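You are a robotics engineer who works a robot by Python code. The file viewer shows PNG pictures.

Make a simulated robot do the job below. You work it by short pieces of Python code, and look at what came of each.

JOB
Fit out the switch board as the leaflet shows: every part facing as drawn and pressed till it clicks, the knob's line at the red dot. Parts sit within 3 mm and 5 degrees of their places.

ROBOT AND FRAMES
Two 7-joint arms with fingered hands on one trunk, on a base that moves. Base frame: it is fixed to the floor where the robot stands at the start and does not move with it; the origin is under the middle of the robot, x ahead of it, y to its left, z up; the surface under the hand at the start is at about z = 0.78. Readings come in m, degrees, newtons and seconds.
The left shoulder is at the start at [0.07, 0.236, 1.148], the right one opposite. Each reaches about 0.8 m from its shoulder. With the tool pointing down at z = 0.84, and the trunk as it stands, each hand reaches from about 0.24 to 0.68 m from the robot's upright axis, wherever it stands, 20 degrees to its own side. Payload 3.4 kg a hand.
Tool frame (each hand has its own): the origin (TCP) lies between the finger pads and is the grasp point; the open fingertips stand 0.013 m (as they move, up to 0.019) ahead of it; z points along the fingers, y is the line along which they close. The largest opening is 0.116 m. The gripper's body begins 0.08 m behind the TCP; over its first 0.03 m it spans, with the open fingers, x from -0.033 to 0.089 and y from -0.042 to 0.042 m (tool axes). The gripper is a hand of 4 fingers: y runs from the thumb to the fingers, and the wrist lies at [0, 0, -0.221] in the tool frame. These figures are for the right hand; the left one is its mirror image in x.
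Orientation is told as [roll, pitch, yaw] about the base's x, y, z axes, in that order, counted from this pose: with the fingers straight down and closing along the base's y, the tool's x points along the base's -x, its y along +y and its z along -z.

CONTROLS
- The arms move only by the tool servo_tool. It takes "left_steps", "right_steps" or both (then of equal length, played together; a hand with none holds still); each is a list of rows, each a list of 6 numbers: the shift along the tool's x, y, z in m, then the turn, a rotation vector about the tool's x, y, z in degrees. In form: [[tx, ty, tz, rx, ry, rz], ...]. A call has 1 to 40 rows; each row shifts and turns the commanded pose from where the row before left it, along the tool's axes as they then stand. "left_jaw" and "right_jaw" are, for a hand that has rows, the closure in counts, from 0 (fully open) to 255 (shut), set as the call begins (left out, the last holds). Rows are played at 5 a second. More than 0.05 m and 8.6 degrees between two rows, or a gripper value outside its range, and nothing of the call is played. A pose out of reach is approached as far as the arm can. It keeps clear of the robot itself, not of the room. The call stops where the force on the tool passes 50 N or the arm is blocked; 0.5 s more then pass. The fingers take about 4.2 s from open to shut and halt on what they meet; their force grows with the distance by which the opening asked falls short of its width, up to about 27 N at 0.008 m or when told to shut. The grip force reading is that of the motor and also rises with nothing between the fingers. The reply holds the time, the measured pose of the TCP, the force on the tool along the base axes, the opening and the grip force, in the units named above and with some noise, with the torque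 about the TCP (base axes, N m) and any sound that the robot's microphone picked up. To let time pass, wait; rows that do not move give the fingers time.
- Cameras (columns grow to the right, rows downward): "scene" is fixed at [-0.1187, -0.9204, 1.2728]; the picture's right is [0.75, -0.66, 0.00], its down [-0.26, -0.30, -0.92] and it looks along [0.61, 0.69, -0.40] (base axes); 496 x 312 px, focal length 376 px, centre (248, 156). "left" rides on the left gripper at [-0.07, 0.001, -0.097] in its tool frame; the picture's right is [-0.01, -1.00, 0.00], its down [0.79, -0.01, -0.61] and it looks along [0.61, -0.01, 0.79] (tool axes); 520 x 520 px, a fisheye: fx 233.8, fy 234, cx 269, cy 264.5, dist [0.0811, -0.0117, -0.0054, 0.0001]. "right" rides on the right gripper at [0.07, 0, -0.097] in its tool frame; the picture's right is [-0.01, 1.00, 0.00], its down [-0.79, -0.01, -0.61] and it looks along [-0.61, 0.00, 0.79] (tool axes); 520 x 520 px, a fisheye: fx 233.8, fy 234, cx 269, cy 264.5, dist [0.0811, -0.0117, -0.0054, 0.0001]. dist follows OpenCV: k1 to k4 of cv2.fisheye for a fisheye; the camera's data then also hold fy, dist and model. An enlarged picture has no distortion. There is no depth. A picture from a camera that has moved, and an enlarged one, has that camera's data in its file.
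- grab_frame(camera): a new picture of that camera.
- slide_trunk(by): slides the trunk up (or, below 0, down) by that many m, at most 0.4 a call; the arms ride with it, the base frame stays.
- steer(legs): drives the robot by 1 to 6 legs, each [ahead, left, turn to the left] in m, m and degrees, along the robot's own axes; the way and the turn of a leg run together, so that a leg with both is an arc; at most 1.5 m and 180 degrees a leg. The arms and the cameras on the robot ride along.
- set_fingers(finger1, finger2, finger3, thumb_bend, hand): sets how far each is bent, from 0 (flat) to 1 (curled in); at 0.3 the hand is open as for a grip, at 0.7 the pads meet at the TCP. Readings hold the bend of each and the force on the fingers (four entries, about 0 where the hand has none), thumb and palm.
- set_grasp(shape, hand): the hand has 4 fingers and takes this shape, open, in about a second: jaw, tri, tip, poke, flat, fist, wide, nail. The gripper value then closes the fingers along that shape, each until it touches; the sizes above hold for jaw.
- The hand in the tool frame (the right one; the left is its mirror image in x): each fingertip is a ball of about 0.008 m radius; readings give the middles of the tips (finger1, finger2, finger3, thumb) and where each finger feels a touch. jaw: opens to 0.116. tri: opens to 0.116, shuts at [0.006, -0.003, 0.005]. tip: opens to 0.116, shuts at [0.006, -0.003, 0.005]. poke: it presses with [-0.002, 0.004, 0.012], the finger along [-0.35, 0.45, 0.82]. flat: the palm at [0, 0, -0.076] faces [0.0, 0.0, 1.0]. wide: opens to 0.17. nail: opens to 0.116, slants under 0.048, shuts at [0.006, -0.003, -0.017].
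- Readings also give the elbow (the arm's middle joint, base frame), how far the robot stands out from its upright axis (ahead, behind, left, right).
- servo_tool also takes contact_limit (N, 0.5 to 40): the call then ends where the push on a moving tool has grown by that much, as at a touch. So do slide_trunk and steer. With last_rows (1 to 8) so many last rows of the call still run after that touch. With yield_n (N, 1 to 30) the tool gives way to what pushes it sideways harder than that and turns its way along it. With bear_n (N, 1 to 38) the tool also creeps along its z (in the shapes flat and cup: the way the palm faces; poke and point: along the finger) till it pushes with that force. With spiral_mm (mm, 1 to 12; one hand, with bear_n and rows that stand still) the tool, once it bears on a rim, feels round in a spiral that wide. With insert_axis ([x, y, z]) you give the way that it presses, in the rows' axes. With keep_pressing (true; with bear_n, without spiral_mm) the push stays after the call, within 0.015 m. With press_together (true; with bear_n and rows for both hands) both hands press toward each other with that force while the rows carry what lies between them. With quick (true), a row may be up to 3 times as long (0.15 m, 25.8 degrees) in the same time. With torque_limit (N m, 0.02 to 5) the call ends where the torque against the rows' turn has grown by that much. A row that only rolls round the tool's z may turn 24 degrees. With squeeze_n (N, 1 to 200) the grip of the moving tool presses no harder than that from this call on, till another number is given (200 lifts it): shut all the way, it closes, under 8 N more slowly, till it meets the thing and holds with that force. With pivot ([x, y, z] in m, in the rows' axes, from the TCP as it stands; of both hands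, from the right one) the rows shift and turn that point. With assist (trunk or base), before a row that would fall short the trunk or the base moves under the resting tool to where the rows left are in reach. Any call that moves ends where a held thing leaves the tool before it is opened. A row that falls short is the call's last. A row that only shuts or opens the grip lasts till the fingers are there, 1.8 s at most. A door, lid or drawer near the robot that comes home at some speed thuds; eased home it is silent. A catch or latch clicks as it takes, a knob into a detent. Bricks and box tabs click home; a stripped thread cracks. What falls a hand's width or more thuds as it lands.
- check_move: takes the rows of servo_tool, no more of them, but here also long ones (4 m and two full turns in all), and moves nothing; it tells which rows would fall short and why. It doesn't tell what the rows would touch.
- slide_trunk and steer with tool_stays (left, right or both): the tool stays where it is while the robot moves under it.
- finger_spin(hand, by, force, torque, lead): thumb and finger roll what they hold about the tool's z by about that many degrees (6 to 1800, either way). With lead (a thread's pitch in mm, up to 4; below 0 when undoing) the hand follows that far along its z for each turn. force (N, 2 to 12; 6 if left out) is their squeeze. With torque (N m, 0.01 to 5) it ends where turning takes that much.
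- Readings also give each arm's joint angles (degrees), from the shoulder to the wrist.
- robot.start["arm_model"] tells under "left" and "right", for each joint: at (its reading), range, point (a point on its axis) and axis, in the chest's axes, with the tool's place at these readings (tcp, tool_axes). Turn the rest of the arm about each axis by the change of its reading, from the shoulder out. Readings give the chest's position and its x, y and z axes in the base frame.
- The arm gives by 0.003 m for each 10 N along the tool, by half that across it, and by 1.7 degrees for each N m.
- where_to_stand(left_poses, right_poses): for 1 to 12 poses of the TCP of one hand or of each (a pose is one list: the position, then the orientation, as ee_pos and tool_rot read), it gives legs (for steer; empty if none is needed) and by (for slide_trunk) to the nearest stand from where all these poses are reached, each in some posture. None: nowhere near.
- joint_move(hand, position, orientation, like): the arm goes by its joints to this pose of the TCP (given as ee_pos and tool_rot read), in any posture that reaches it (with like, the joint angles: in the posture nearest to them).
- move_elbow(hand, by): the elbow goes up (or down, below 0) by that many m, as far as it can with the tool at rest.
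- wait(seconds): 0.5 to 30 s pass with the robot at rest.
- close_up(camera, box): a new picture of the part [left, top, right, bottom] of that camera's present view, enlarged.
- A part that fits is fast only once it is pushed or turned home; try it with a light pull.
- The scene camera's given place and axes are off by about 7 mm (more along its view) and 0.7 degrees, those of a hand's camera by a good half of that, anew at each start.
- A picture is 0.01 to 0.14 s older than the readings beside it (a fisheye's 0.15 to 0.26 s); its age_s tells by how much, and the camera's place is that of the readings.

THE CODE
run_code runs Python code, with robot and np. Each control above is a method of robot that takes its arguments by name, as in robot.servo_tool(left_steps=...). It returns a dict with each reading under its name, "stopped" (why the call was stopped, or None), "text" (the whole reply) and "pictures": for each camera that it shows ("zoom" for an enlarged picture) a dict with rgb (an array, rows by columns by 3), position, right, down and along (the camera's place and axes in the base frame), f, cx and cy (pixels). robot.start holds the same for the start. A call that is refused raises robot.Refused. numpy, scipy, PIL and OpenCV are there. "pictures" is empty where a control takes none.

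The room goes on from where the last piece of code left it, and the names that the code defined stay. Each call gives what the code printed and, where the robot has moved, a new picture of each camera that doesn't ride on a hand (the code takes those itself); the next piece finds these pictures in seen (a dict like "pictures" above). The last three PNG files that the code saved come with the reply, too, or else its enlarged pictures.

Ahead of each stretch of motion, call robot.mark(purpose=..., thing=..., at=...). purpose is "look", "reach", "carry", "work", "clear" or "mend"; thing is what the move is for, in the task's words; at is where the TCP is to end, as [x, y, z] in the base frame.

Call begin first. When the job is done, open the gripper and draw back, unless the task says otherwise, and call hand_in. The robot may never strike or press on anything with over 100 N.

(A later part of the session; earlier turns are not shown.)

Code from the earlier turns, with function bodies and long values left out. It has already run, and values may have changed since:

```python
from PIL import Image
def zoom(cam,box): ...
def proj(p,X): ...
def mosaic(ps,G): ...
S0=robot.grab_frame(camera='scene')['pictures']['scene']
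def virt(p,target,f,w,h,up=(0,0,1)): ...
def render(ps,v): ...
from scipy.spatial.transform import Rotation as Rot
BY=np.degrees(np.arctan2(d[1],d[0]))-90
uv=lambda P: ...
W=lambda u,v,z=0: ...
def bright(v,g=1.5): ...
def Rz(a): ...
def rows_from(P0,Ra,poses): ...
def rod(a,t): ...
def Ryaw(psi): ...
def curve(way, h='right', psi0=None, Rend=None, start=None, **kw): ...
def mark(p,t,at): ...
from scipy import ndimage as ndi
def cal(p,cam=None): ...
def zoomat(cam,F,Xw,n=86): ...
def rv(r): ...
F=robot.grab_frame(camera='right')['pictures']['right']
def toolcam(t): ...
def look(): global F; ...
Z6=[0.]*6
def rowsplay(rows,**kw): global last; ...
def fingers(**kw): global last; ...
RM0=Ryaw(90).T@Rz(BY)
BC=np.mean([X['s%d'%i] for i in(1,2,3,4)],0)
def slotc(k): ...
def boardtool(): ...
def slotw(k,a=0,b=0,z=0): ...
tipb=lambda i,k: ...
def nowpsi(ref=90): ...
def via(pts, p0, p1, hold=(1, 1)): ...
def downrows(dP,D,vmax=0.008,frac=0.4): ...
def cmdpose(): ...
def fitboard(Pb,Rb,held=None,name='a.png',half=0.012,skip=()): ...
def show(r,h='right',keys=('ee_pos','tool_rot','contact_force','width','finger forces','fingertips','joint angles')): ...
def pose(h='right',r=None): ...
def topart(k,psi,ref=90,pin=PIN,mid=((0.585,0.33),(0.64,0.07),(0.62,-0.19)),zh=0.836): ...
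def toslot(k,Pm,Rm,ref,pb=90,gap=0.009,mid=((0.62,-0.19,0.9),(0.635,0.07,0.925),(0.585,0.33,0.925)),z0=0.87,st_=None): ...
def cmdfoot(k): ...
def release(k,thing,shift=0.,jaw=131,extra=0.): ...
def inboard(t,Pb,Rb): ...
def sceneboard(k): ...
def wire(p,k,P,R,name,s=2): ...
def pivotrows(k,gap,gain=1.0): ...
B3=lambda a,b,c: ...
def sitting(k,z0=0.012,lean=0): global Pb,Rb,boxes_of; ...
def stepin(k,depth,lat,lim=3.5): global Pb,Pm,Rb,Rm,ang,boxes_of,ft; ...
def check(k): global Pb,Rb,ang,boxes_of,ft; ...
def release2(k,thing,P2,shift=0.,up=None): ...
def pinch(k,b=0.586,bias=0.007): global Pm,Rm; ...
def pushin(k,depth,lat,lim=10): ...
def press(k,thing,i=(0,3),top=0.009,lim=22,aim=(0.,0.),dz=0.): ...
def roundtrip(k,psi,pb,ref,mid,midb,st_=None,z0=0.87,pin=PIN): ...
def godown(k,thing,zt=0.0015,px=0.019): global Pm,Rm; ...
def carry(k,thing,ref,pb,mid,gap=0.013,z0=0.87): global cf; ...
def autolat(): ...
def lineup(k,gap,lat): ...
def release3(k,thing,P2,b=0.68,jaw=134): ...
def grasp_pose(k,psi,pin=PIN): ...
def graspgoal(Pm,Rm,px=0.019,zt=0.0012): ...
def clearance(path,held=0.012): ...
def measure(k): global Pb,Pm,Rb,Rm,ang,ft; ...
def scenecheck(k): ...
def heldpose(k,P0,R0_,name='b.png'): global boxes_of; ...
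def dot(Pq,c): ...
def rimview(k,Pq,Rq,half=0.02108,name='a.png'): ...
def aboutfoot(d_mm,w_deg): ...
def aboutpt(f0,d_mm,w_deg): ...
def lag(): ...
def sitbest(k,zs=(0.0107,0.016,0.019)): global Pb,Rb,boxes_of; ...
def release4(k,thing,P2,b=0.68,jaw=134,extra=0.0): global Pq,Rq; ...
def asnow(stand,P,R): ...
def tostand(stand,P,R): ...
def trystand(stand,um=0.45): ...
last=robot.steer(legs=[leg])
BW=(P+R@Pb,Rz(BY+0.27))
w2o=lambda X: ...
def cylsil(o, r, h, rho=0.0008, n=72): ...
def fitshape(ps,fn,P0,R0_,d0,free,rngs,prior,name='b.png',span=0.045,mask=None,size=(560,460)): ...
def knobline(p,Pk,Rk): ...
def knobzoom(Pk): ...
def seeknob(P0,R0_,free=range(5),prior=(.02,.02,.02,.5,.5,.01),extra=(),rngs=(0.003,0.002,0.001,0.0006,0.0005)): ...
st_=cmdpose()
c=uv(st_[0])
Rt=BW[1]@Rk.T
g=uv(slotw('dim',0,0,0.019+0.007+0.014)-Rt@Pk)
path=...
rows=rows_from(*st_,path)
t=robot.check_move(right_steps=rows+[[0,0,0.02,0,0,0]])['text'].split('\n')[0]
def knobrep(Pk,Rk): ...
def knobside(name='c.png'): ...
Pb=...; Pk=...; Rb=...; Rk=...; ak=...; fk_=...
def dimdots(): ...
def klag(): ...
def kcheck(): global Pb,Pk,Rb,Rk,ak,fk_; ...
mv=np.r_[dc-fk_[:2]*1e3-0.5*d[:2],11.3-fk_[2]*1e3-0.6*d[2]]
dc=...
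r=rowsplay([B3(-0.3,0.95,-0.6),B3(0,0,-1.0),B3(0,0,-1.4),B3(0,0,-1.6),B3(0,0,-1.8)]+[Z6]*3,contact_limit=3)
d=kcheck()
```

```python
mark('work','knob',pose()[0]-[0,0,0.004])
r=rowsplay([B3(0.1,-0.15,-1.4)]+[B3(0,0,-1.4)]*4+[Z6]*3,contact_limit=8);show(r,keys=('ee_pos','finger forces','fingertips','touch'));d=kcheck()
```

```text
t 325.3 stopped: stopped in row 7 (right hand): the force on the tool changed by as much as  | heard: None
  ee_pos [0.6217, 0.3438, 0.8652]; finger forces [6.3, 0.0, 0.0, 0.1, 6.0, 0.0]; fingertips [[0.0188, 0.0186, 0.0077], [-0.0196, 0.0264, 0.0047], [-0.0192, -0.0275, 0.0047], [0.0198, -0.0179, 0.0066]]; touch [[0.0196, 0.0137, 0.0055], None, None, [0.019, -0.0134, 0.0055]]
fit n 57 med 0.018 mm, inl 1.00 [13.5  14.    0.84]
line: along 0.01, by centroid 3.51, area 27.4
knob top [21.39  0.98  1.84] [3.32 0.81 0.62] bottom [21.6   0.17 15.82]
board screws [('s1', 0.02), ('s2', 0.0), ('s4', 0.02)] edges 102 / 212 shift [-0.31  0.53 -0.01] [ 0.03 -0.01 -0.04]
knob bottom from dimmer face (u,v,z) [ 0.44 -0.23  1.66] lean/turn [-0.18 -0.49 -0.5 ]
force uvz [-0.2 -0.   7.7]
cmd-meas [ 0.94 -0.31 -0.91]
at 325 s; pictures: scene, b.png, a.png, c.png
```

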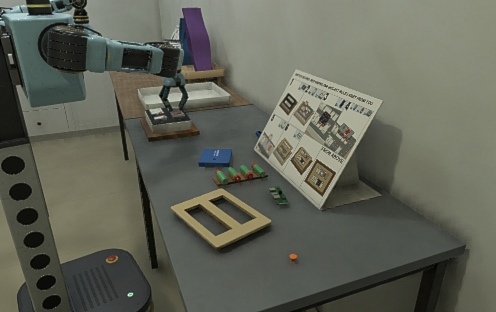

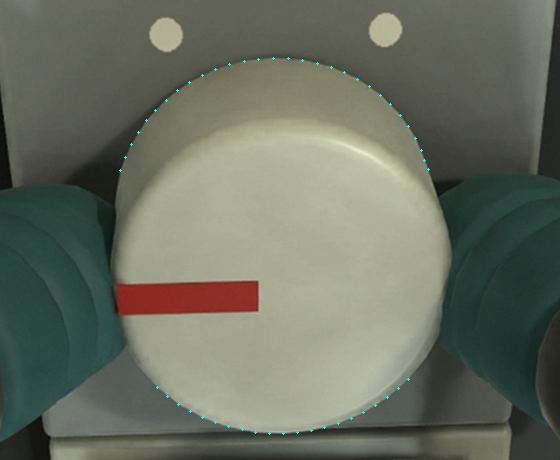

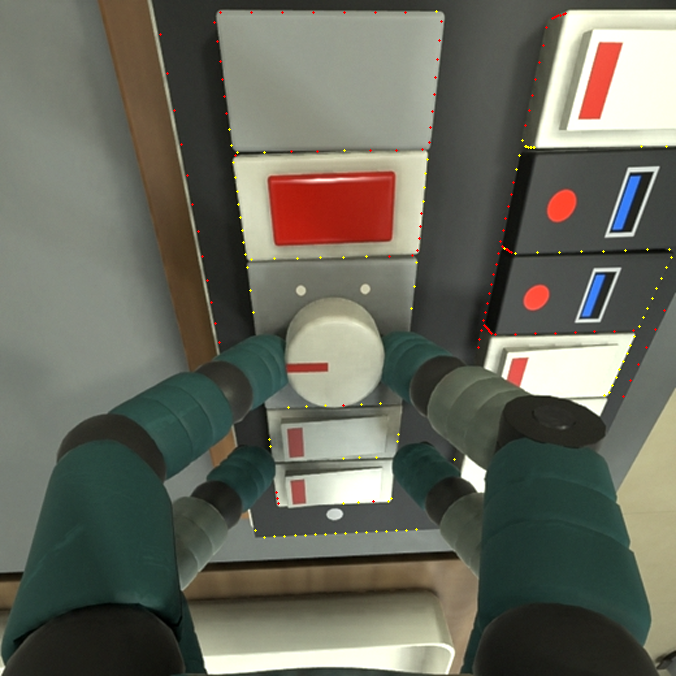

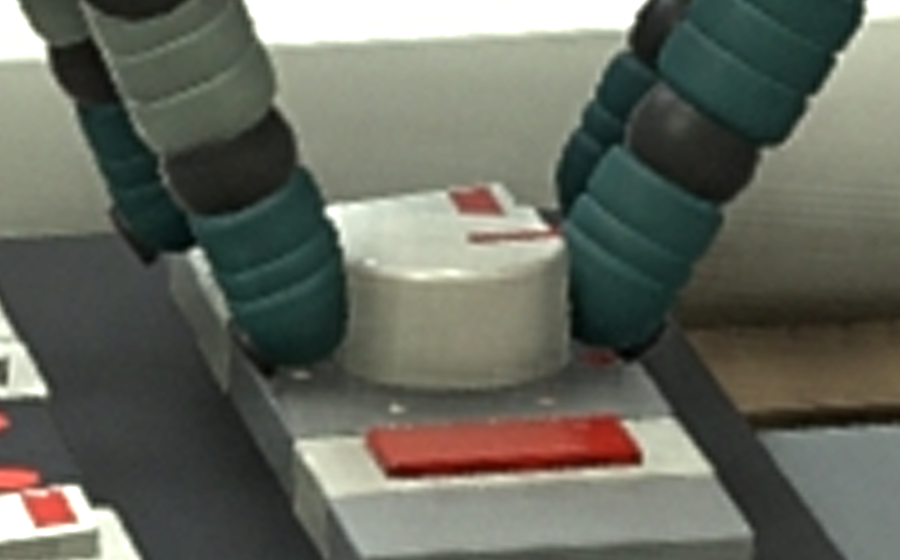

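```python
P,R=pose();D=R.T@Ryaw(90.3);n=Rb[:,2];dP=Pk+n*0.0215-D@np.array([0.019,0.009,0]);w=Rot.from_matrix(D).as_rotvec();h=dP@n;lat=dP-h*n;I=np.eye(3)
mark('clear','knob',P+R@dP)
r=rowsplay(rows_from(np.zeros(3),I,[(n*0.0008,I),(n*0.0015,I),(n*h*.3,I),(n*h*.7,rv(w/2)),(n*h*.97+lat*.35,D),(dP,D)]),right_jaw=170);show(r,keys=('ee_pos','contact_force','finger forces'))
def knobsit():
    global Pb,Rb,Pk,Rk,fk_,ak
    look();Pb,Rb=fitboard(*boardtool(),skip=['dim']);Pk,Rk=seeknob(Pb+Rb@(slotc('dim')+[0,0,0.024]),Rb,prior=(.02,.02,.02,.1,.1,.01),rngs=(0.002,0.001,0.0006,0.0005));fk_,ak=knobrep(Pk,Rk);knobside()
knobsit();t=tipb(0,'dim');print(t)
if t[2]-11>24.7+0.5 and fk_[2]<0.004:
    mark('work','knob',pose()[0]-[0,0,0.006]);r=fingers(finger1=0.70);show(r);knobsit();print(tipb(0,'dim'))
```

```text
t 327.6 stopped:  | heard: None
  ee_pos [0.629, 0.3395, 0.8841]; contact_force [-0.1, 0.4, -0.8]; finger forces [0.0, 0.0, 0.0, 0.0, 0.0, 0.0]
board screws [('s1', 0.01), ('s2', 0.01), ('s3', 0.04), ('s4', 0.05)] edges 138 / 240 shift [ 0.1  -0.96 -0.5 ] [0.04 0.08 0.08]
fit n 92 med 0.019 mm, inl 0.95 [13.5  14.    0.84]
line: along -0.62, by centroid 2.30, area 27.0
knob top [19.57  7.4  20.3 ] [-0.12 -0.01  0.78] bottom [19.57  7.43 34.3 ]
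knob bottom from dimmer face (u,v,z) [ 0.35 -0.    1.59] lean/turn [ 0.03  0.06 -0.62]
[-20.5   1.1  39.3]
t 328.5 stopped:  | heard: None
  ee_pos [0.6289, 0.3396, 0.8842]; tool_rot [-0.1, -0.2, 70.7]; contact_force [-0.2, -0.1, -0.5]; width 0.0226; finger forces [0.0, 0.0, 0.0, 0.0, 0.1, 0.0]; fingertips [[0.0196, 0.0104, 0.005], [-0.0196, 0.0264, 0.0047], [-0.0192, -0.0275, 0.0047], [0.0198, -0.0278, 0.0051]]; joint angles [79.7, -7.1, -84.3, 61.5, -102.4, 90.9, 79.4]
board screws [('s1', 0.02), ('s2', 0.02), ('s4', 0.04)] edges 128 / 236 shift [-0.19  0.71 -0.22] [-0.02  0.06  0.09]
fit n 64 med 0.016 mm, inl 0.95 [13.5  14.    0.84]
line: along -0.45, by centroid 2.23, area 26.9
knob top [19.27  8.97 20.77] [-0.11  0.15  0.65] bottom [19.31  9.   34.77]
knob bottom from dimmer face (u,v,z) [0.33 0.03 1.53] lean/turn [-0.14 -0.03 -0.45]
[-1.1 -0.3 40.3]
at 329 s; pictures: scene, a.png, b.png, c.png
```

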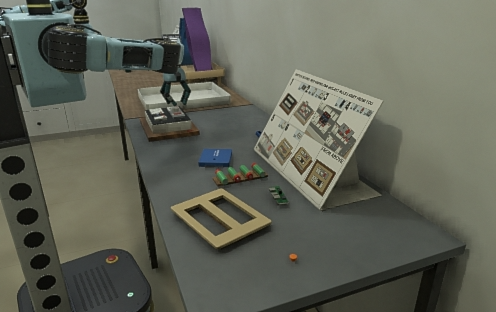

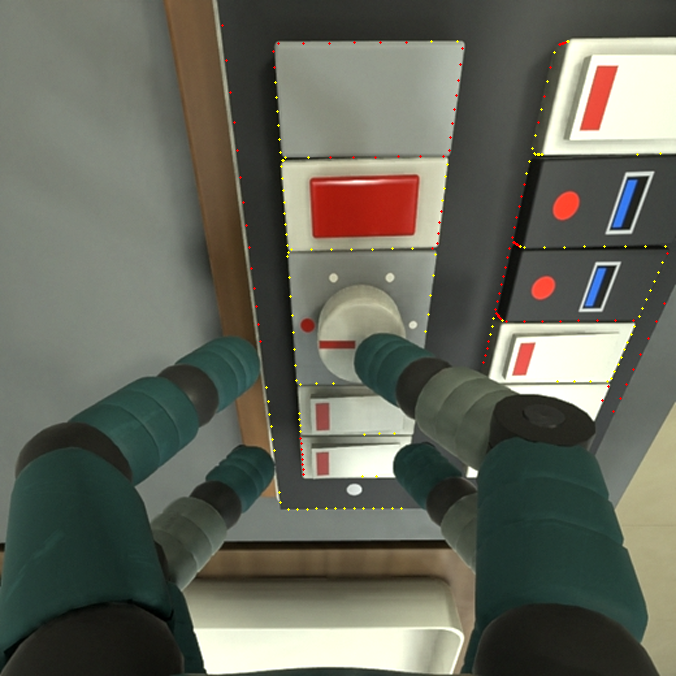

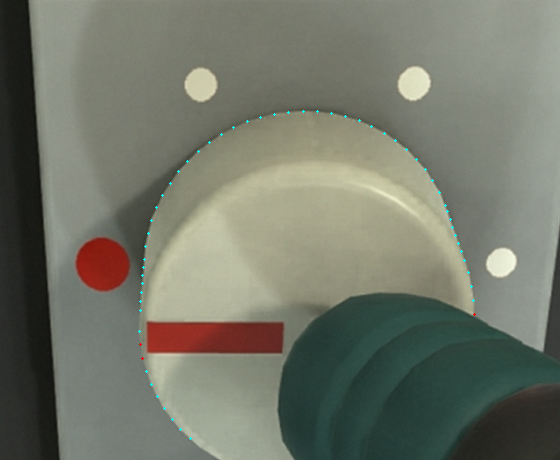

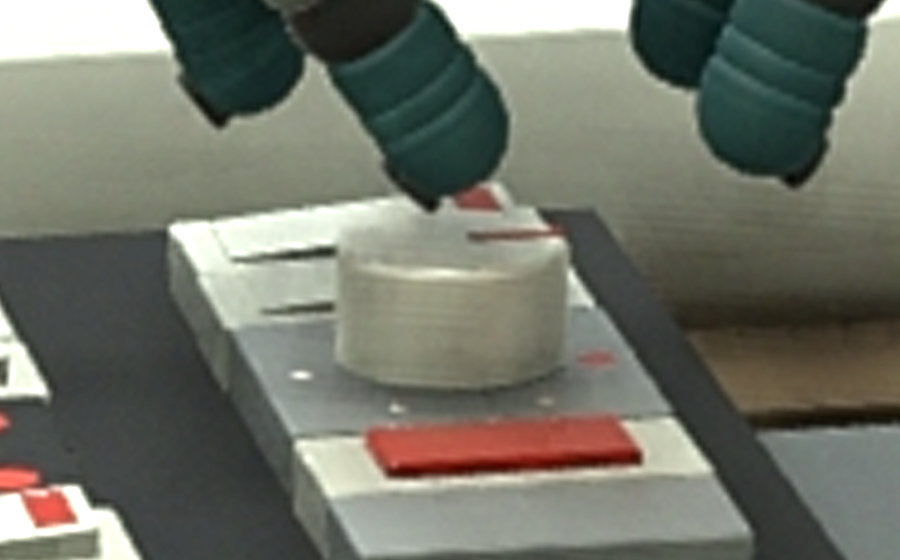

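```python
r=press('dim','knob',i=(0,),top=0.0246,lim=20,aim=(0.0013,0),dz=0.0015);print(r.get('heard'),r['right_fingertips']);knobsit()
```

```text
t 331.1 stopped: stopped in row 9 (right hand): the force on the tool changed by as much as  | heard: snap
  ee_pos [0.6321, 0.3382, 0.8759]; contact_force [3.0, -1.0, 5.5]; finger forces [6.1, 0.1, 0.0, 0.0, 0.1, 0.0]
snap [[0.0196, 0.0104, 0.005], [-0.0196, 0.0264, 0.0047], [-0.0192, -0.0275, 0.0047], [0.0198, -0.0278, 0.0051]]
board screws [('s1', 0.05), ('s2', 0.02), ('s4', 0.01)] edges 109 / 228 shift [-0.14 -1.1   0.42] [ 0.07 -0.14 -0.01]
fit n 60 med 0.016 mm, inl 1.00 [13.5  14.    0.84]
line: along 50.64, by centroid 0.40, area 5.6
knob top [19.58 11.61 15.91] [  0.08  -0.26 -50.52] bottom [19.52 11.62 29.91]
knob bottom from dimmer face (u,v,z) [ 0.05 -0.15  0.24] lean/turn [ 0.06  0.14 50.63]
at 331 s; pictures: scene, a.png, b.png, c.png
```

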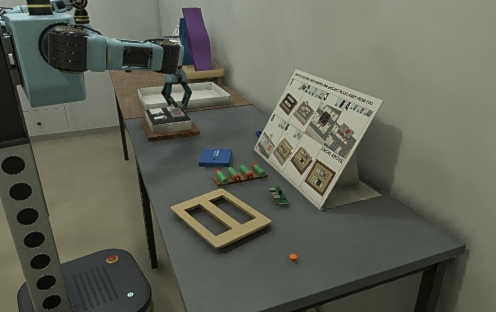

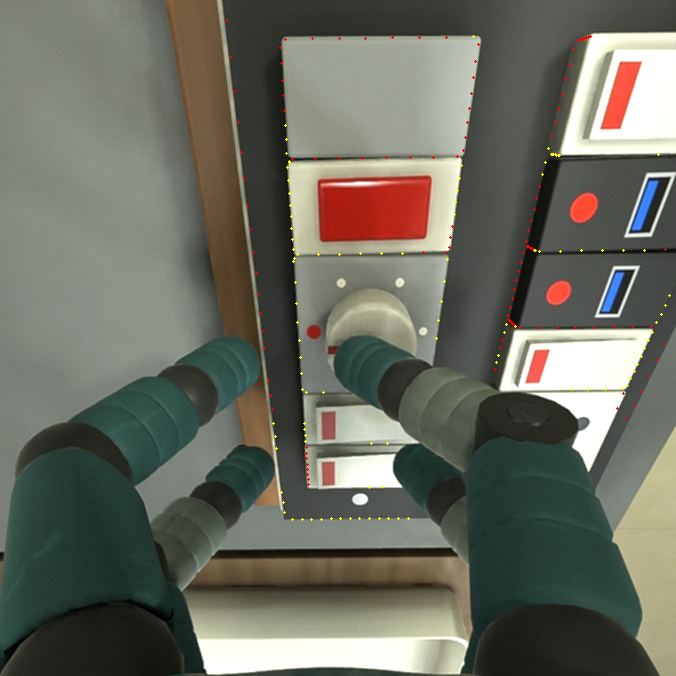

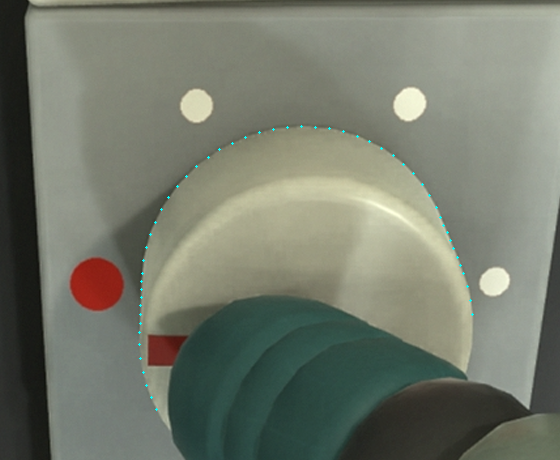

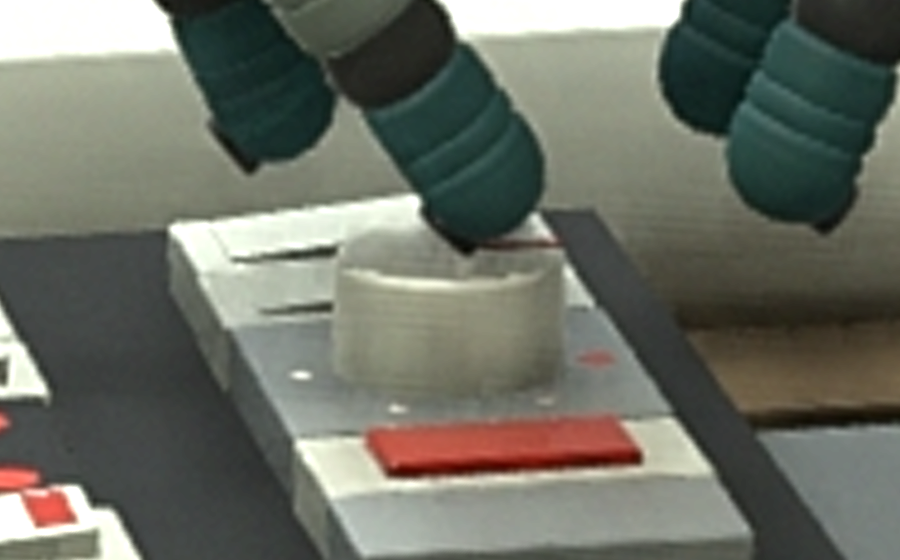

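```python
def covsil(o,a,b,t,wa,wb,rho,wc):
    # cover: top centre at the origin, x the short way; outer edge rounded, windows sharp
    A=[];N=[];ok=[]
    for ax,h,L,n in((0,a,b-0.009,26),(1,b,a-0.009,20)):
        for s in(-1,1):
            e=np.zeros(3);e[ax]=s;tg=np.zeros(3);tg[1-ax]=1;out=o@e>h;c=e*(h-rho)+[0,0,(-t+rho) if out else -rho];d=o-c;aa,bb=d@e,d[2]
            th=np.arctan2(bb,aa)-np.arccos(rho/np.hypot(aa,bb));nn=e*np.cos(th)+np.array([0,0,np.sin(th)])
            A.append(c+rho*nn+np.outer(np.linspace(-L,L,n),tg));N.append(np.tile(nn,(n,1)));ok.append(np.ones(n,bool))
    for cx in(-wc,wc):
        for ax,h,L,n in((0,wa,wb-0.002,26),(1,wb,wa-0.002,12)):
            for s in(-1,1):
                e=np.zeros(3);e[ax]=s;tg=np.zeros(3);tg[1-ax]=1
                for z in(0,-t):
                    c=np.array([cx,0,z])+e*h;X=c+np.outer(np.linspace(-L,L,n),tg);nn=np.cross(tg,o-c);nn/=np.linalg.norm(nn);g=np.ones(n,bool)
                    if z: Y=X+(o-X)*(t/(o[2]+t));g=(np.abs(Y[:,0]-cx)<wa-0.0009)&(np.abs(Y[:,1])<wb-0.0009)
                    elif 0<(c-o)@e*t/(o[2]+t)<0.0009: g[:]=False
                    A.append(X);N.append(np.tile(nn,(n,1)));ok.append(g)
    return np.vstack(A),np.vstack(N),np.concatenate(ok)
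CD=np.array([0.077,0.102,0.008,0.0229,0.0684,0.0025,0.035]);Cw=W(0.4145,-0.1888,0.798)
cs=[cal(zoomat('scene',S0,W(u,v,0.795))) for u in(0.34,0.42,0.50) for v in(-0.29,-0.2,-0.11)];sv=render(cs,virt(cs[0],Cw,2800,900,620))
Cw,CR,d=fitshape([sv],covsil,Cw,Rz(BY+16.5),CD,[0,1,2,5,6,7,8,9,10],(0.002,0.0015,0.001,0.0007),np.array([.02,.02,.02,1,1,1]),name='a.png',span=0.3,size=(1100,760));print(uv(Cw),np.degrees(Rot.from_matrix(Rz(-BY)@CR).as_rotvec()))
```

```text
fit n 318 med 0.019 mm, inl 0.99 [ 77.27 102.33   7.91  22.97  68.58   2.5   35.  ]
[ 0.4141 -0.1913  0.7994] [ 0.      0.     16.6194]
at 331 s; pictures: a.png
```

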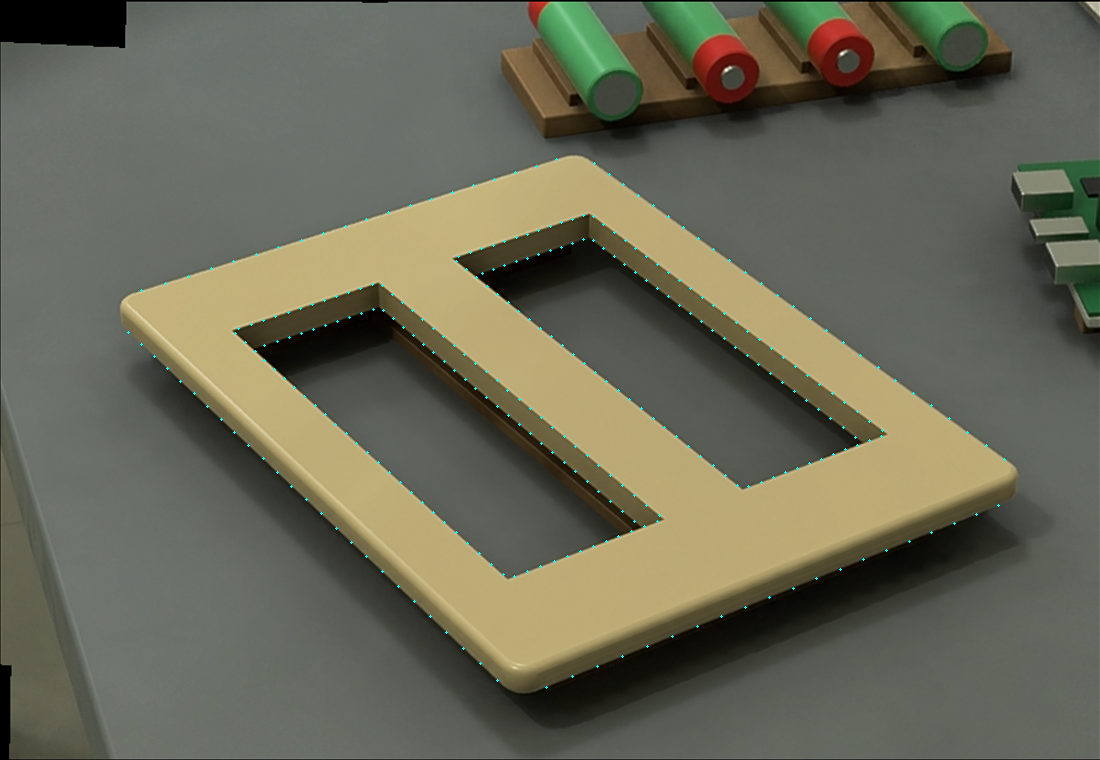

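```python
CD=d.copy();CP=w2o(Cw)+[0,0,0.0003];g=uv(CP)
st_=cmdpose();c=uv(st_[0]);p0=nowpsi(90)
path=curve(via([(c[0],c[1],0.915),(0.45,0.2,0.905),(g[0],g[1],0.875),(g[0],g[1],0.826)],p0,106.9),psi0=p0,ramp=3,start=st_);rows=rows_from(*st_,path)
t=robot.check_move(right_steps=rows+[[0,0,0.045,0,0,0]])['text'].split('\n')[0];print(len(rows),t,clearance(path))
if t.startswith('every'):
    mark('reach','cover plate',CP-[0,0,0.014]);r=rowsplay(rows[:2]);r=rowsplay(rows[2:],right_jaw=0);show(r)
    last=robot.set_grasp(shape='wide',hand='right');show(last);look();Image.fromarray(F['rgb']).save('a.png')
def covscene(tg,f=3200,name='c.png',gain=1.4):
    cs=[cal(zoomat('scene',S0,tg+W(a,0,z))) for a in(-0.08,0,0.08) for z in(-0.04,0.015,0.07)];cs=[c for c in cs if c is not None];bright(render(cs,virt(cs[0],tg+[0,0,0.02],f,1100,640)),gain).save(name)
covscene(Cw)
```

```text
21 every row is in reach (0.185, 0.328)
t 336.7 stopped:  | heard: None
  ee_pos [0.3303, -0.322, 0.8247]; tool_rot [0.0, -0.2, 87.0]; contact_force [-0.6, -0.5, -0.6]; width 0.1158; finger forces [0.0, 0.0, 0.1, 0.0, 0.0, 0.0]; fingertips [[0.0186, 0.0659, 0.0052], [-0.0188, 0.0661, 0.0052], [-0.0194, -0.066, 0.0046], [0.0183, -0.0651, 0.0053]]; joint angles [67.7, 109.6, -93.4, 97.0, -85.0, 64.9, -18.8]
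t 337.6 stopped:  | heard: None
  ee_pos [0.3305, -0.3224, 0.8243]; tool_rot [0.0, -0.2, 87.0]; contact_force [0.4, 0.1, -0.3]; width 0.1686; finger forces [0.0, 0.1, 0.0, 0.0, 0.0, 0.1]; fingertips [[0.019, 0.0931, -0.013], [-0.0184, 0.0929, -0.0111], [-0.0183, -0.0916, -0.012], [0.0189, -0.094, -0.013]]; joint angles [67.7, 109.5, -93.5, 96.9, -85.0, 64.8, -18.8]
at 338 s; pictures: scene, a.png, c.png
```

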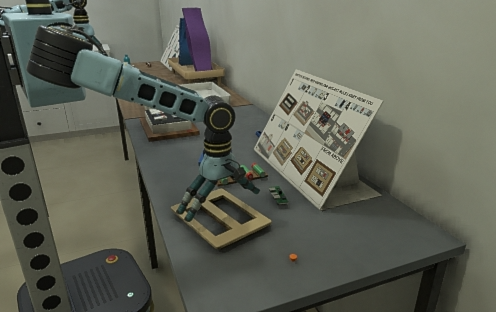

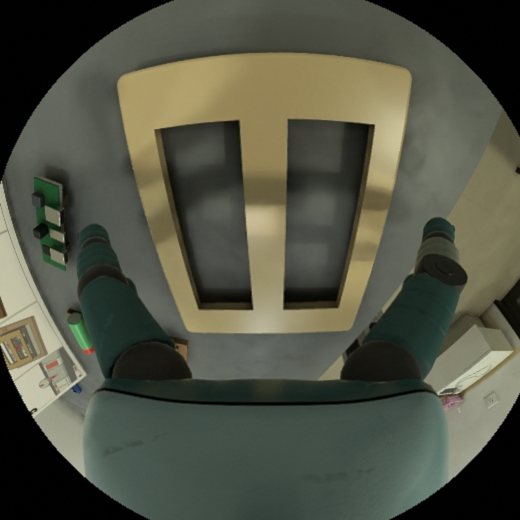

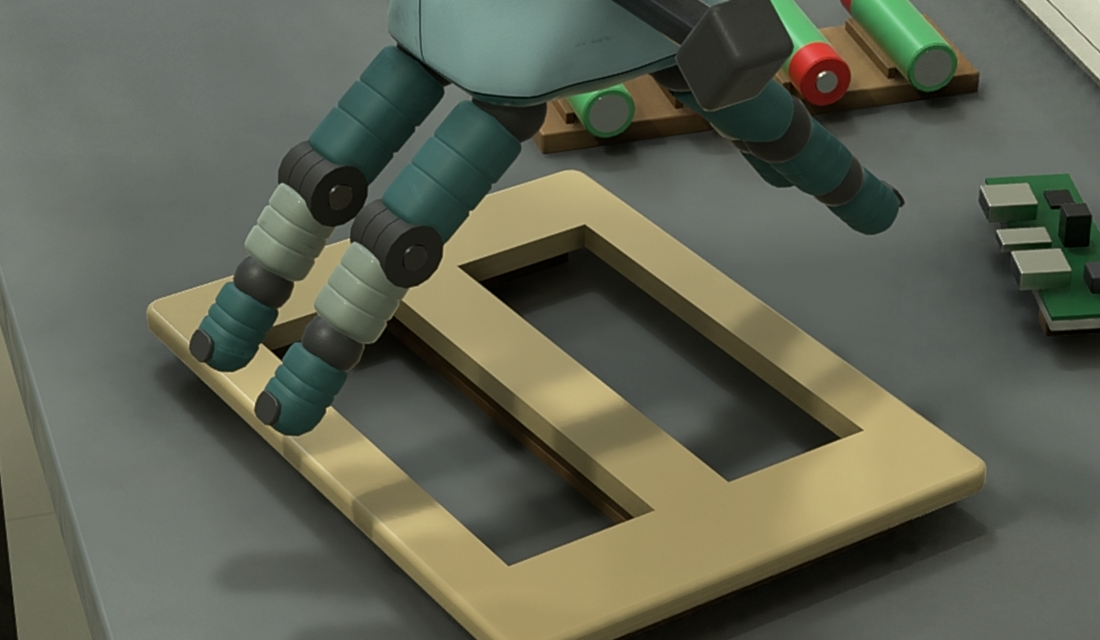

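```python
print(last['right_bend'],last['right_shape'])
def widehid(A,o):
    hid=np.zeros(len(A),bool);D=A-o;Ld=np.linalg.norm(D,axis=1);D/=Ld[:,None]
    for tp in last['right_fingertips']:
        a=np.array(tp);s=np.sign(tp[1]);c=np.array([a[0],s*0.026,-0.083]);m_=(a+c)/2;e=a-c;L=np.linalg.norm(e);b=m_+np.array([0,e[2]*s,-e[1]*s])/L*np.sqrt(max(0,0.049**2-L*L/4))
        for p_,q_,r_ in((a,b,0.0105),(b,c,0.014)):
            for f_ in np.linspace(0,1,12):
                e=p_+(q_-p_)*f_-o;hid|=(np.linalg.norm(np.cross(D,e),axis=1)<r_+0.002*f_)&(D@e>0)
    return hid|(D[:,2]/np.maximum(-D[:,0],1e-6)<0.47)
def covviews(Pc,Rc_,n=75):
    out=[]
    for X in[(0.05,-0.065),(0,-0.04),(-0.05,-0.065),(0.05,0.02),(0,0.055),(-0.05,0.02)]:
        q=proj(toolcam(F),Pc+Rc_@np.r_[X,0]);x,y=np.clip(q-n,0,520-2*n);out.append(toolcam(zoom('right',[x,y,x+2*n,y+2*n])))
    return out
def seecover(P0,R0_,free=range(6),rngs=(0.003,0.002,0.001,0.0006,0.0005),name='b.png'):
    Pc,Rc_,d=fitshape(covviews(P0,R0_),covsil,P0,R0_,CD,free,rngs,np.array([.02,.02,.02,1,1,1]),name=name,span=0.3,size=(420,420),mask=widehid)
    print('cover top',np.round(Pc*1e3,2),np.round(np.degrees(Rot.from_matrix(Rc_@RM0.T).as_rotvec()),2));return Pc,Rc_,d
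look();P,R=pose();Pv,Rv,d=seecover(R.T@(CP-P),R.T@Rz(0.27)@CR,rngs=(0.005,0.003,0.002,0.001))
Pv,Rv,d=seecover(Pv,Rv,free=range(12),rngs=(0.001,0.0006,0.0005));print(uv(P+R@Pv),uv(CP))
v=virt(cal(S0,'scene'),Cw+[0,0,0.02],3200,1100,640);T=Rv@CR.T;o=Pv+T@(v['position']-Cw)
for nm,q,x in(('base',(517,116),0.019),('knuckle',(418,257),0.030),('dip',(338,346),0.019),('ball',(296,406),0.019),('t dip',(843,183),0.019),('t ball',(873,207),0.019)):
    dd=T@((q[0]-v['cx'])/v['f']*v['right']+(q[1]-v['cy'])/v['f']*v['down']+v['along']);print(nm,np.round((o+dd*(x-o[0])/dd[0])*1e3,1))
```

```text
[0.0, 0.0, 0.01, 0.0] wide
fit n 519 med 0.049 mm, inl 0.96 [ 77.27 102.33   7.91  22.97  68.58   2.5   35.  ]
cover top [-3.72 -1.02 26.53] [-0.08 -0.03 -0.16]
fit n 521 med 0.016 mm, inl 1.00 [ 76.96 101.89   7.83  23.03  68.71   1.76  35.  ]
cover top [-3.81 -1.03 26.63] [-0.08  0.06 -0.16]
[ 0.4199 -0.1873  0.7987] [ 0.421  -0.1912  0.7997]
base [ 19.   23.9 -74.6]
knuckle [ 30.   60.9 -49.9]
dip [ 19.   78.8 -23.9]
ball [ 19.   91.8 -10.2]
t dip [ 19.  -84.4 -22.2]
t ball [ 19.  -95.8 -10.9]
at 338 s; pictures: b.png
```

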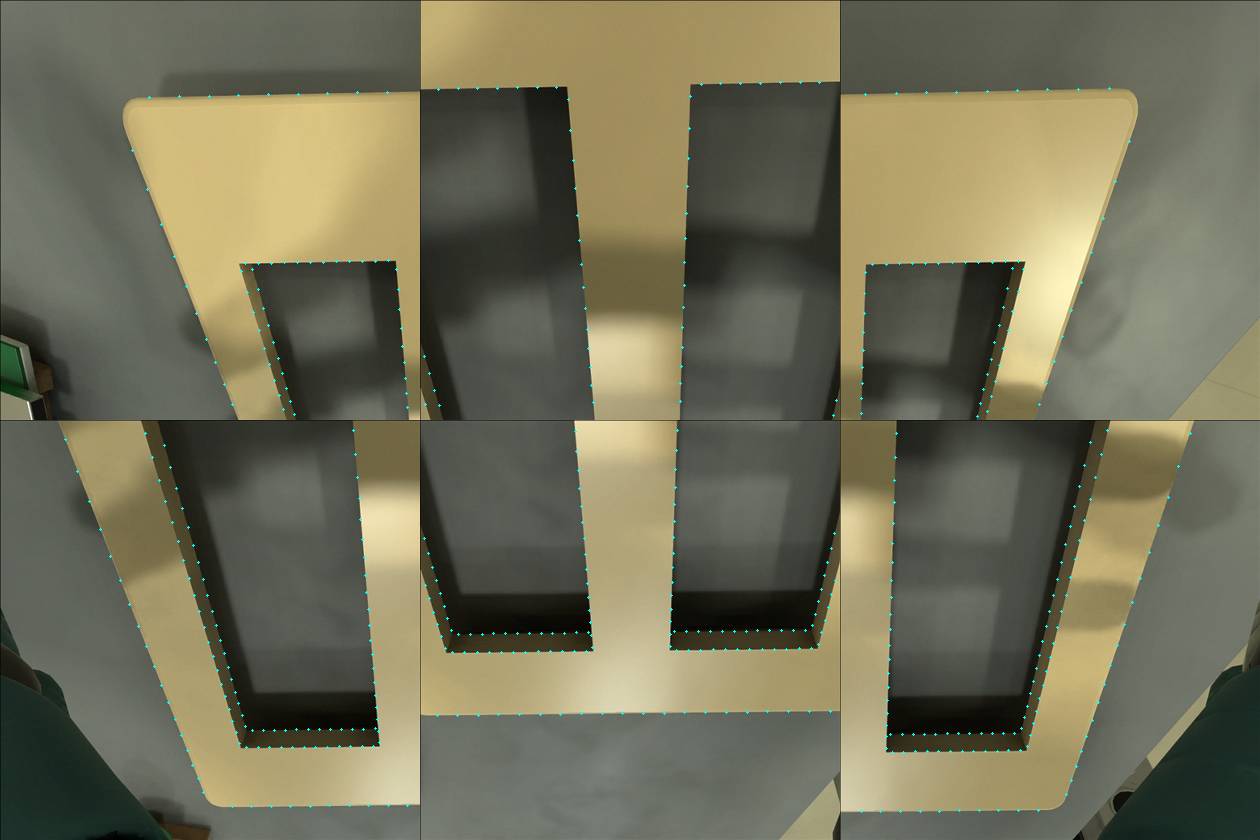

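```python
CD=np.array([0.077,0.102,0.0079,0.023,0.0687,0.0019,0.035])
GC=np.array([0.0325,0.0114,0])
def covgoal(zt):
    D=Rv@RM0.T;return Pv+Rv@GC-D@np.array([0,0,zt]),D
dP,D=covgoal(0.020);P,R=pose();mark('reach','cover plate',P+R@covgoal(0.0017)[0]);dP=dP+R.T@(P-cmdpose()[0])*0.7
w=Rot.from_matrix(D).as_rotvec();ts=(1-np.cos(np.linspace(0,np.pi,9)[1:]))/2
r=rowsplay(rows_from(np.zeros(3),np.eye(3),[(dP*t,rv(w*t)) for t in ts])+[Z6]*2,right_jaw=102,squeeze_n=16);show(r);print(r['right_bend'])
P1,R1=pose();Pv,Rv,_=seecover(R1.T@(P+R@Pv-P1),R1.T@R@Rv);print('grip point',np.round((Pv+Rv@GC)*1e3,1));covscene(Cw)
```

```text
t 340.4 stopped:  | heard: None
  ee_pos [0.3652, -0.3089, 0.8175]; tool_rot [0.0, -0.2, 87.0]; contact_force [0.6, -0.2, 0.3]; width 0.1016; finger forces [0.0, 0.1, 0.0, 0.1, 0.0, 0.0]; fingertips [[0.0187, 0.0595, 0.0053], [-0.0187, 0.0586, 0.0052], [-0.0194, -0.0585, 0.0054], [0.0175, -0.0595, 0.0051]]; joint angles [67.0, 104.2, -92.0, 96.1, -86.6, 65.2, -13.8]
[0.35, 0.35, 0.35, 0.35]
fit n 414 med 0.041 mm, inl 0.99 [ 77.  102.    7.9  23.   68.7   1.9  35. ]
cover top [10.83 31.42 19.48] [-0.05  0.1  -0.17]
grip point [-0.7 -1.  19.5]
at 340 s; pictures: scene, b.png, c.png
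```

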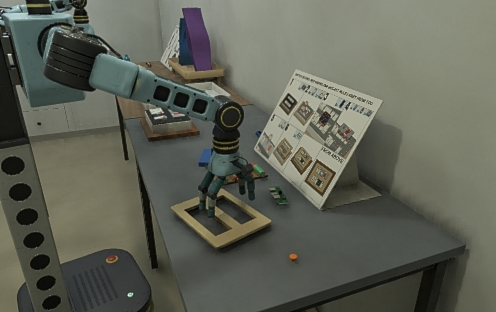

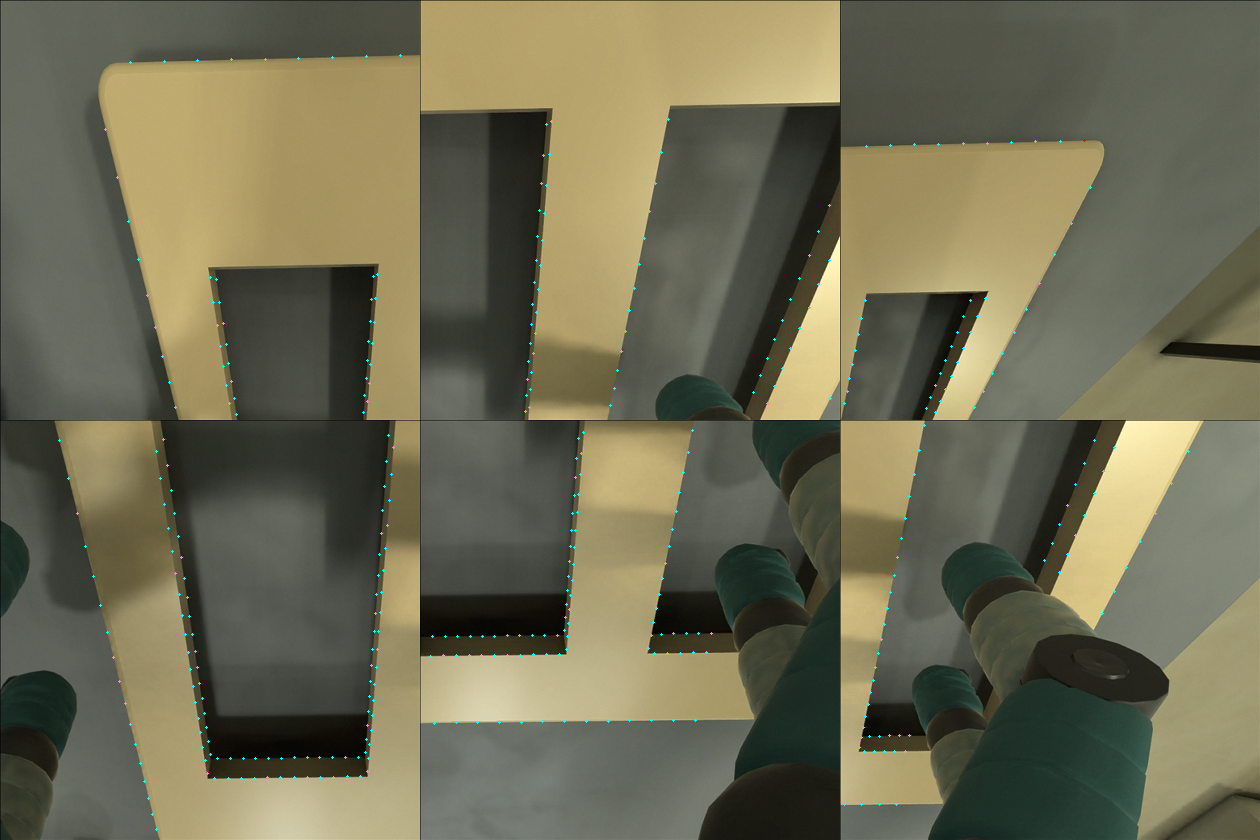

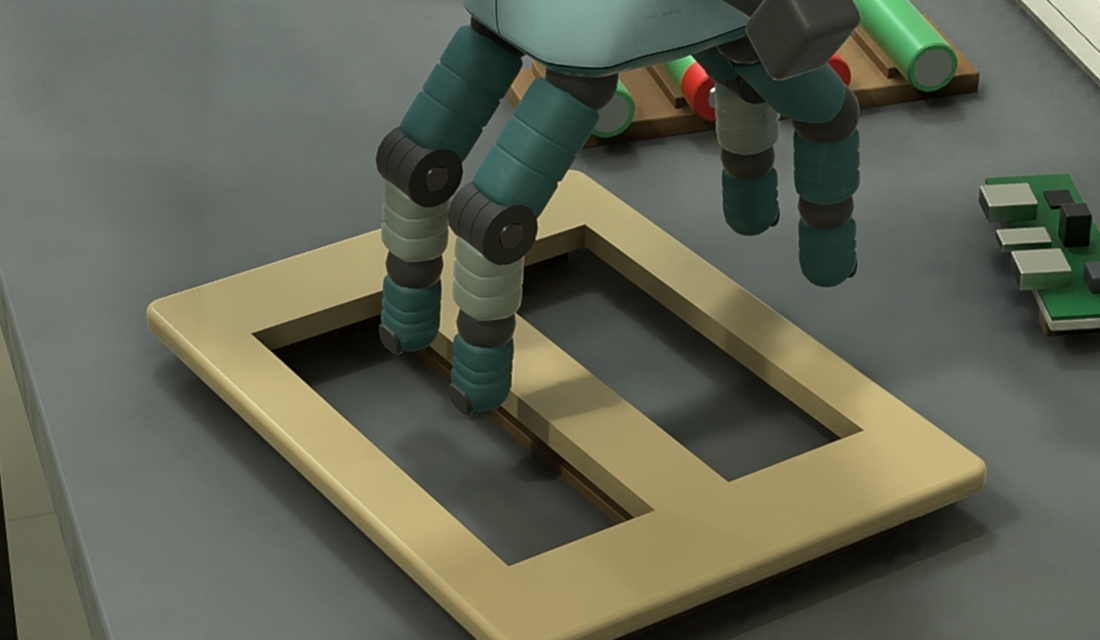

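```python
dP,D=covgoal(0.0018);P,R=pose();dP=dP+R.T@(P-cmdpose()[0])*[0.8,0.8,0.5]
r=rowsplay(downrows(dP,D,0.007)+[Z6]*2);show(r,keys=('ee_pos','contact_force','finger forces'))
P1,R1=pose();Pv,Rv,_=seecover(R1.T@(P+R@Pv-P1),R1.T@R@Rv);gp=(Pv+Rv@GC)*1e3;print('grip point',np.round(gp,1))
if abs(gp[0])<2 and abs(gp[1])<2.5 and 0.3<gp[2]<2.9:
    r=rowsplay([Z6]*2,right_jaw=140,squeeze_n=16);show(r);print(r['right_touch'],r['right_grasp_force'])
    Pv,Rv,_=seecover(Pv,Rv);print('grip point',np.round((Pv+Rv@GC)*1e3,1))
covscene(Cw)
```

```text
t 341.6 stopped:  | heard: None
  ee_pos [0.3658, -0.3079, 0.7998]; contact_force [-0.2, -0.2, -0.6]; finger forces [0.0, 0.0, 0.1, 0.0, 0.0, 0.0]
fit n 372 med 0.041 mm, inl 1.00 [ 77.  102.    7.9  23.   68.7   1.9  35. ]
cover top [12.18 32.16  1.8 ] [0.03 0.09 0.33]
grip point [ 1.  -0.4  1.8]
t 342.6 stopped:  | heard: None
  ee_pos [0.3659, -0.308, 0.7998]; tool_rot [0.0, -0.2, 87.6]; contact_force [1.4, -0.2, -0.9]; width 0.0849; finger forces [13.3, 13.2, 12.2, 0.0, 14.4, 0.1]; fingertips [[0.019, 0.0495, 0.0054], [-0.0188, 0.0498, 0.0048], [-0.0199, -0.0489, 0.0042], [0.0173, -0.0498, 0.0049]]; joint angles [65.6, 102.5, -93.7, 94.7, -86.5, 62.2, -14.2]
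[[0.0185, 0.0456, 0.0055], [-0.0188, 0.0449, 0.0052], [-0.0189, -0.0439, 0.0043], [0.0184, -0.0437, 0.0048]] 15.6
fit n 339 med 0.037 mm, inl 0.99 [ 77.  102.    7.9  23.   68.7   1.9  35. ]
cover top [12.08 32.71  1.42] [-0.01  0.1   0.38]
grip point [0.9 0.1 1.4]
at 343 s; pictures: scene, b.png, c.png
```

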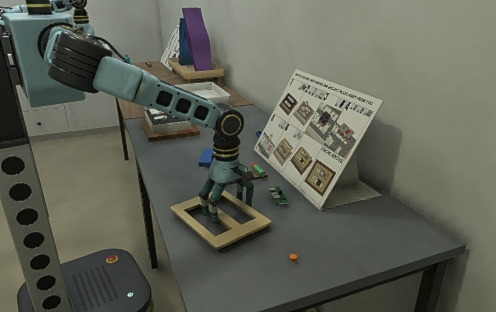

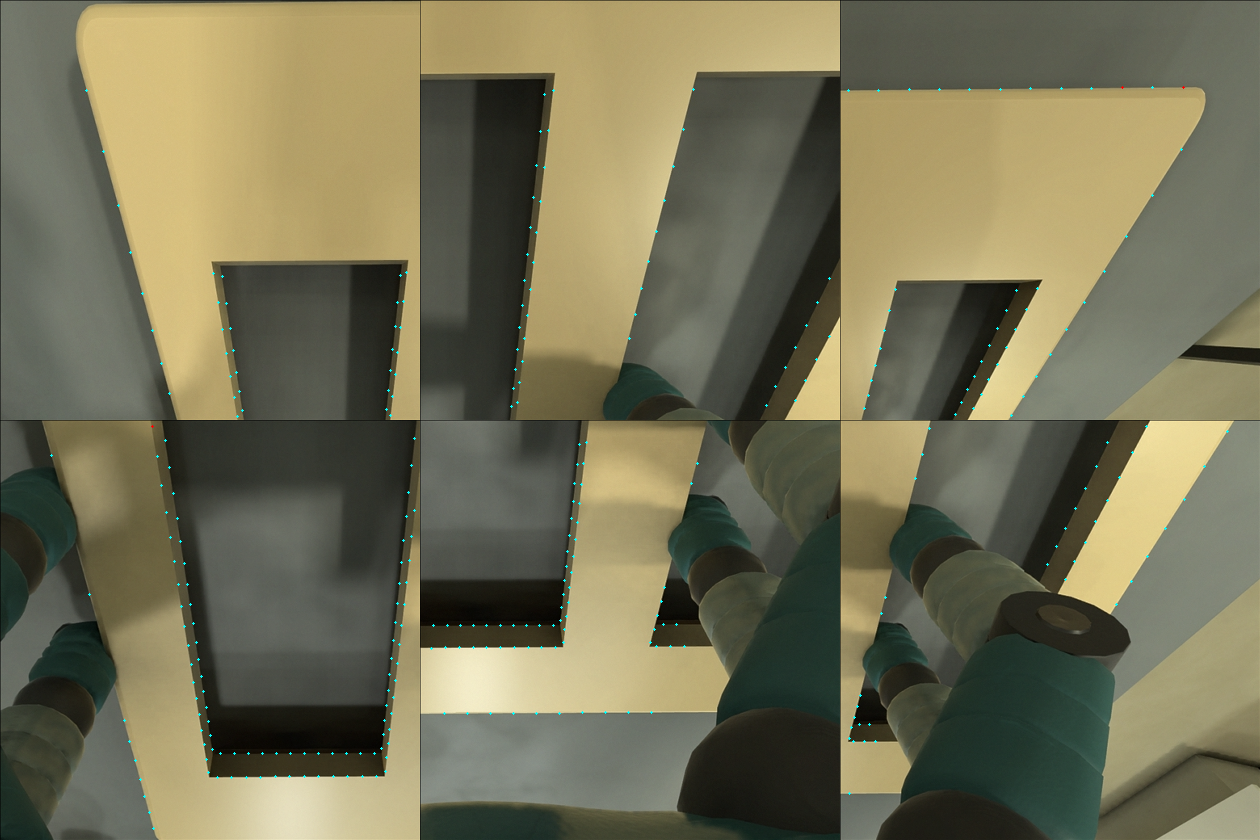

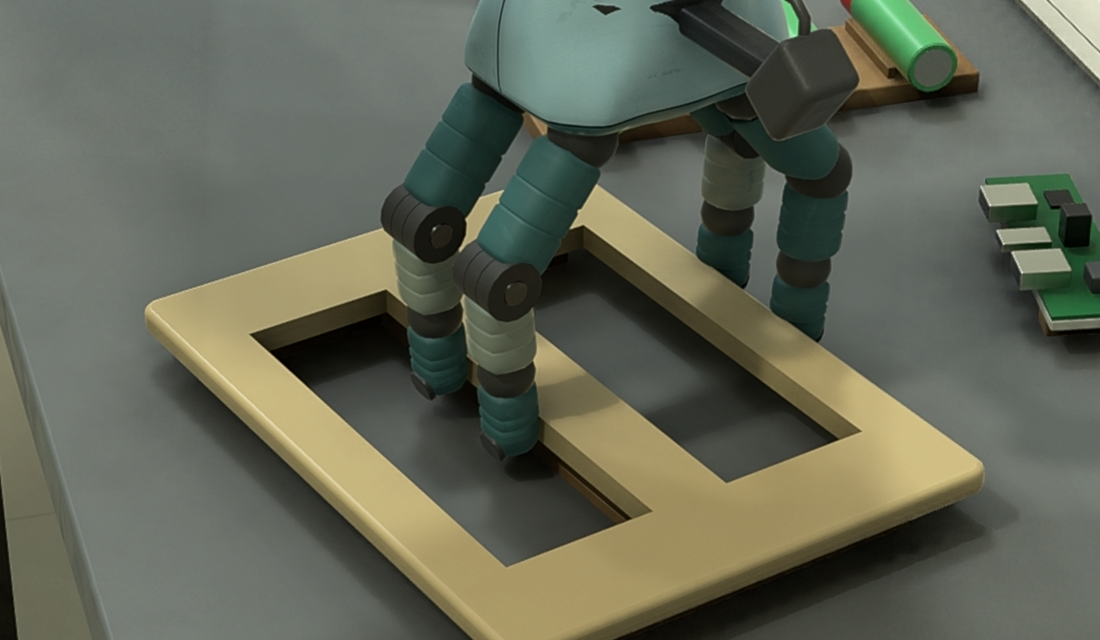

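```python
TH=5.0;FW=np.array([0.058,0,-0.0079])   # far window's outer wall, bottom edge
def covtarget(du,dv,z,th=TH):
    Rq=rod([0,1,0],np.radians(th));return np.array([0.058+du,dv,z])-Rq@FW,Rq
st_=cmdpose();c=uv(st_[0]);Pq,Rq=covtarget(0.0005,0,0.017);Rt=BW[1]@Rq@Rv.T;g=uv(BW[0]+BW[1]@Pq-Rt@Pv);print(g)
path=curve(via([(c[0],c[1],0.875),(0.475,0.2,0.915),(g[0],g[1],0.925),tuple(g)],107,90),psi0=107,ramp=4,start=st_,Rend=Rt,vmax=0.042);rows=rows_from(*st_,path)
t=robot.check_move(right_steps=rows+[[0,0,0.02,0,0,0]])['text'].split('\n')[0];print(len(rows),t)
print([(round(uv(p+R_@Pv)[1],3),round(min((p+R_@(Pv+Rv@np.array([a,b,-.008])))[2] for a in(-.077,.077) for b in(-.102,.102)),3)) for p,R_ in path])
```

```text
[0.466  0.5254 0.8664]
23 every row is in reach
[(np.float64(-0.187), np.float64(0.798)), (np.float64(-0.187), np.float64(0.815)), (np.float64(-0.183), np.float64(0.838)), (np.float64(-0.155), np.float64(0.856)), (np.float64(-0.115), np.float64(0.867)), (np.float64(-0.074), np.float64(0.875)), (np.float64(-0.033), np.float64(0.881)), (np.float64(0.008), np.float64(0.885)), (np.float64(0.05), np.float64(0.889)), (np.float64(0.091), np.float64(0.893)), (np.float64(0.133), np.float64(0.896)), (np.float64(0.175), np.float64(0.899)), (np.float64(0.216), np.float64(0.902)), (np.float64(0.258), np.float64(0.904)), (np.float64(0.3), np.float64(0.906)), (np.float64(0.342), np.float64(0.907)), (np.float64(0.384), np.float64(0.908)), (np.float64(0.425), np.float64(0.907)), (np.float64(0.467), np.float64(0.904)), (np.float64(0.5), np.float64(0.897)), (np.float64(0.513), np.float64(0.878)), (np.float64(0.513), np.float64(0.861)), (np.float64(0.513), np.float64(0.853))]
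at 343 s; pictures: scene
```

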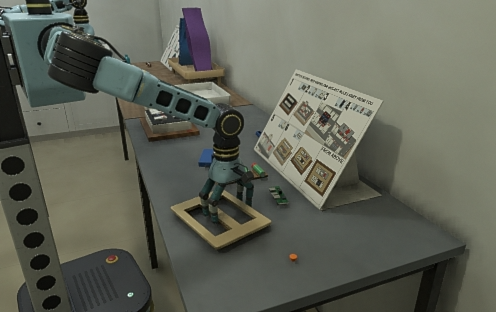

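```python
mark('carry','cover plate',path[-1][0]-[0,0,0.010])
r=rowsplay([list(np.array(rows[0])*0.4),list(np.array(rows[0])*0.6)]);show(r,keys=('ee_pos','contact_force','finger forces','fingertips','width'))
Pv0,Rv0=Pv.copy(),Rv.copy();Pv,Rv,_=seecover(Pv,Rv);gp=(Pv+Rv@GC)*1e3;print('grip point',np.round(gp,1))
if np.linalg.norm(Pv-Pv0)<0.0025 and np.degrees(Rot.from_matrix(Rv@Rv0.T).magnitude())<1.5 and gp[2]<2.6:
    r=rowsplay(rows[1:]+[Z6]*3);show(r);print(r.get('right_mean force'));Pv,Rv,_=seecover(Pv,Rv);print('grip point',np.round((Pv+Rv@GC)*1e3,1));Image.fromarray(F['rgb']).save('a.png');covscene(BC,f=6000,gain=1.7)
```

```text
t 343.4 stopped:  | heard: None
  ee_pos [0.3648, -0.3069, 0.8089]; contact_force [1.3, 0.5, -1.6]; finger forces [13.5, 13.5, 12.4, 0.1, 14.6, 0.1]; fingertips [[0.019, 0.0495, 0.0054], [-0.0188, 0.0498, 0.0048], [-0.0199, -0.0489, 0.0042], [0.0173, -0.0498, 0.0049]]; width 0.0845
fit n 340 med 0.034 mm, inl 0.95 [ 77.  102.    7.9  23.   68.7   1.9  35. ]
cover top [12.13 32.98  1.6 ] [ 0.1  -0.06  0.42]
grip point [1.  0.4 1.5]
t 349.2 stopped:  | heard: None
  ee_pos [0.6163, 0.3368, 0.8682]; tool_rot [4.9, 0.2, 70.9]; contact_force [0.2, 0.1, -0.8]; width 0.0845; finger forces [13.3, 13.5, 12.4, 0.0, 14.5, 0.0]; fingertips [[0.019, 0.0495, 0.0054], [-0.0188, 0.0498, 0.0048], [-0.0199, -0.0489, 0.0042], [0.0173, -0.0498, 0.0049]]; joint angles [78.9, -6.3, -85.9, 60.6, -97.5, 90.0, 77.8]
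[0.06, 0.46, -0.84]
fit n 339 med 0.023 mm, inl 0.99 [ 77.  102.    7.9  23.   68.7   1.9  35. ]
cover top [12.14 32.97  1.64] [ 0.11 -0.14  0.42]
grip point [1.  0.4 1.5]
at 349 s; pictures: scene, b.png, a.png, c.png
```

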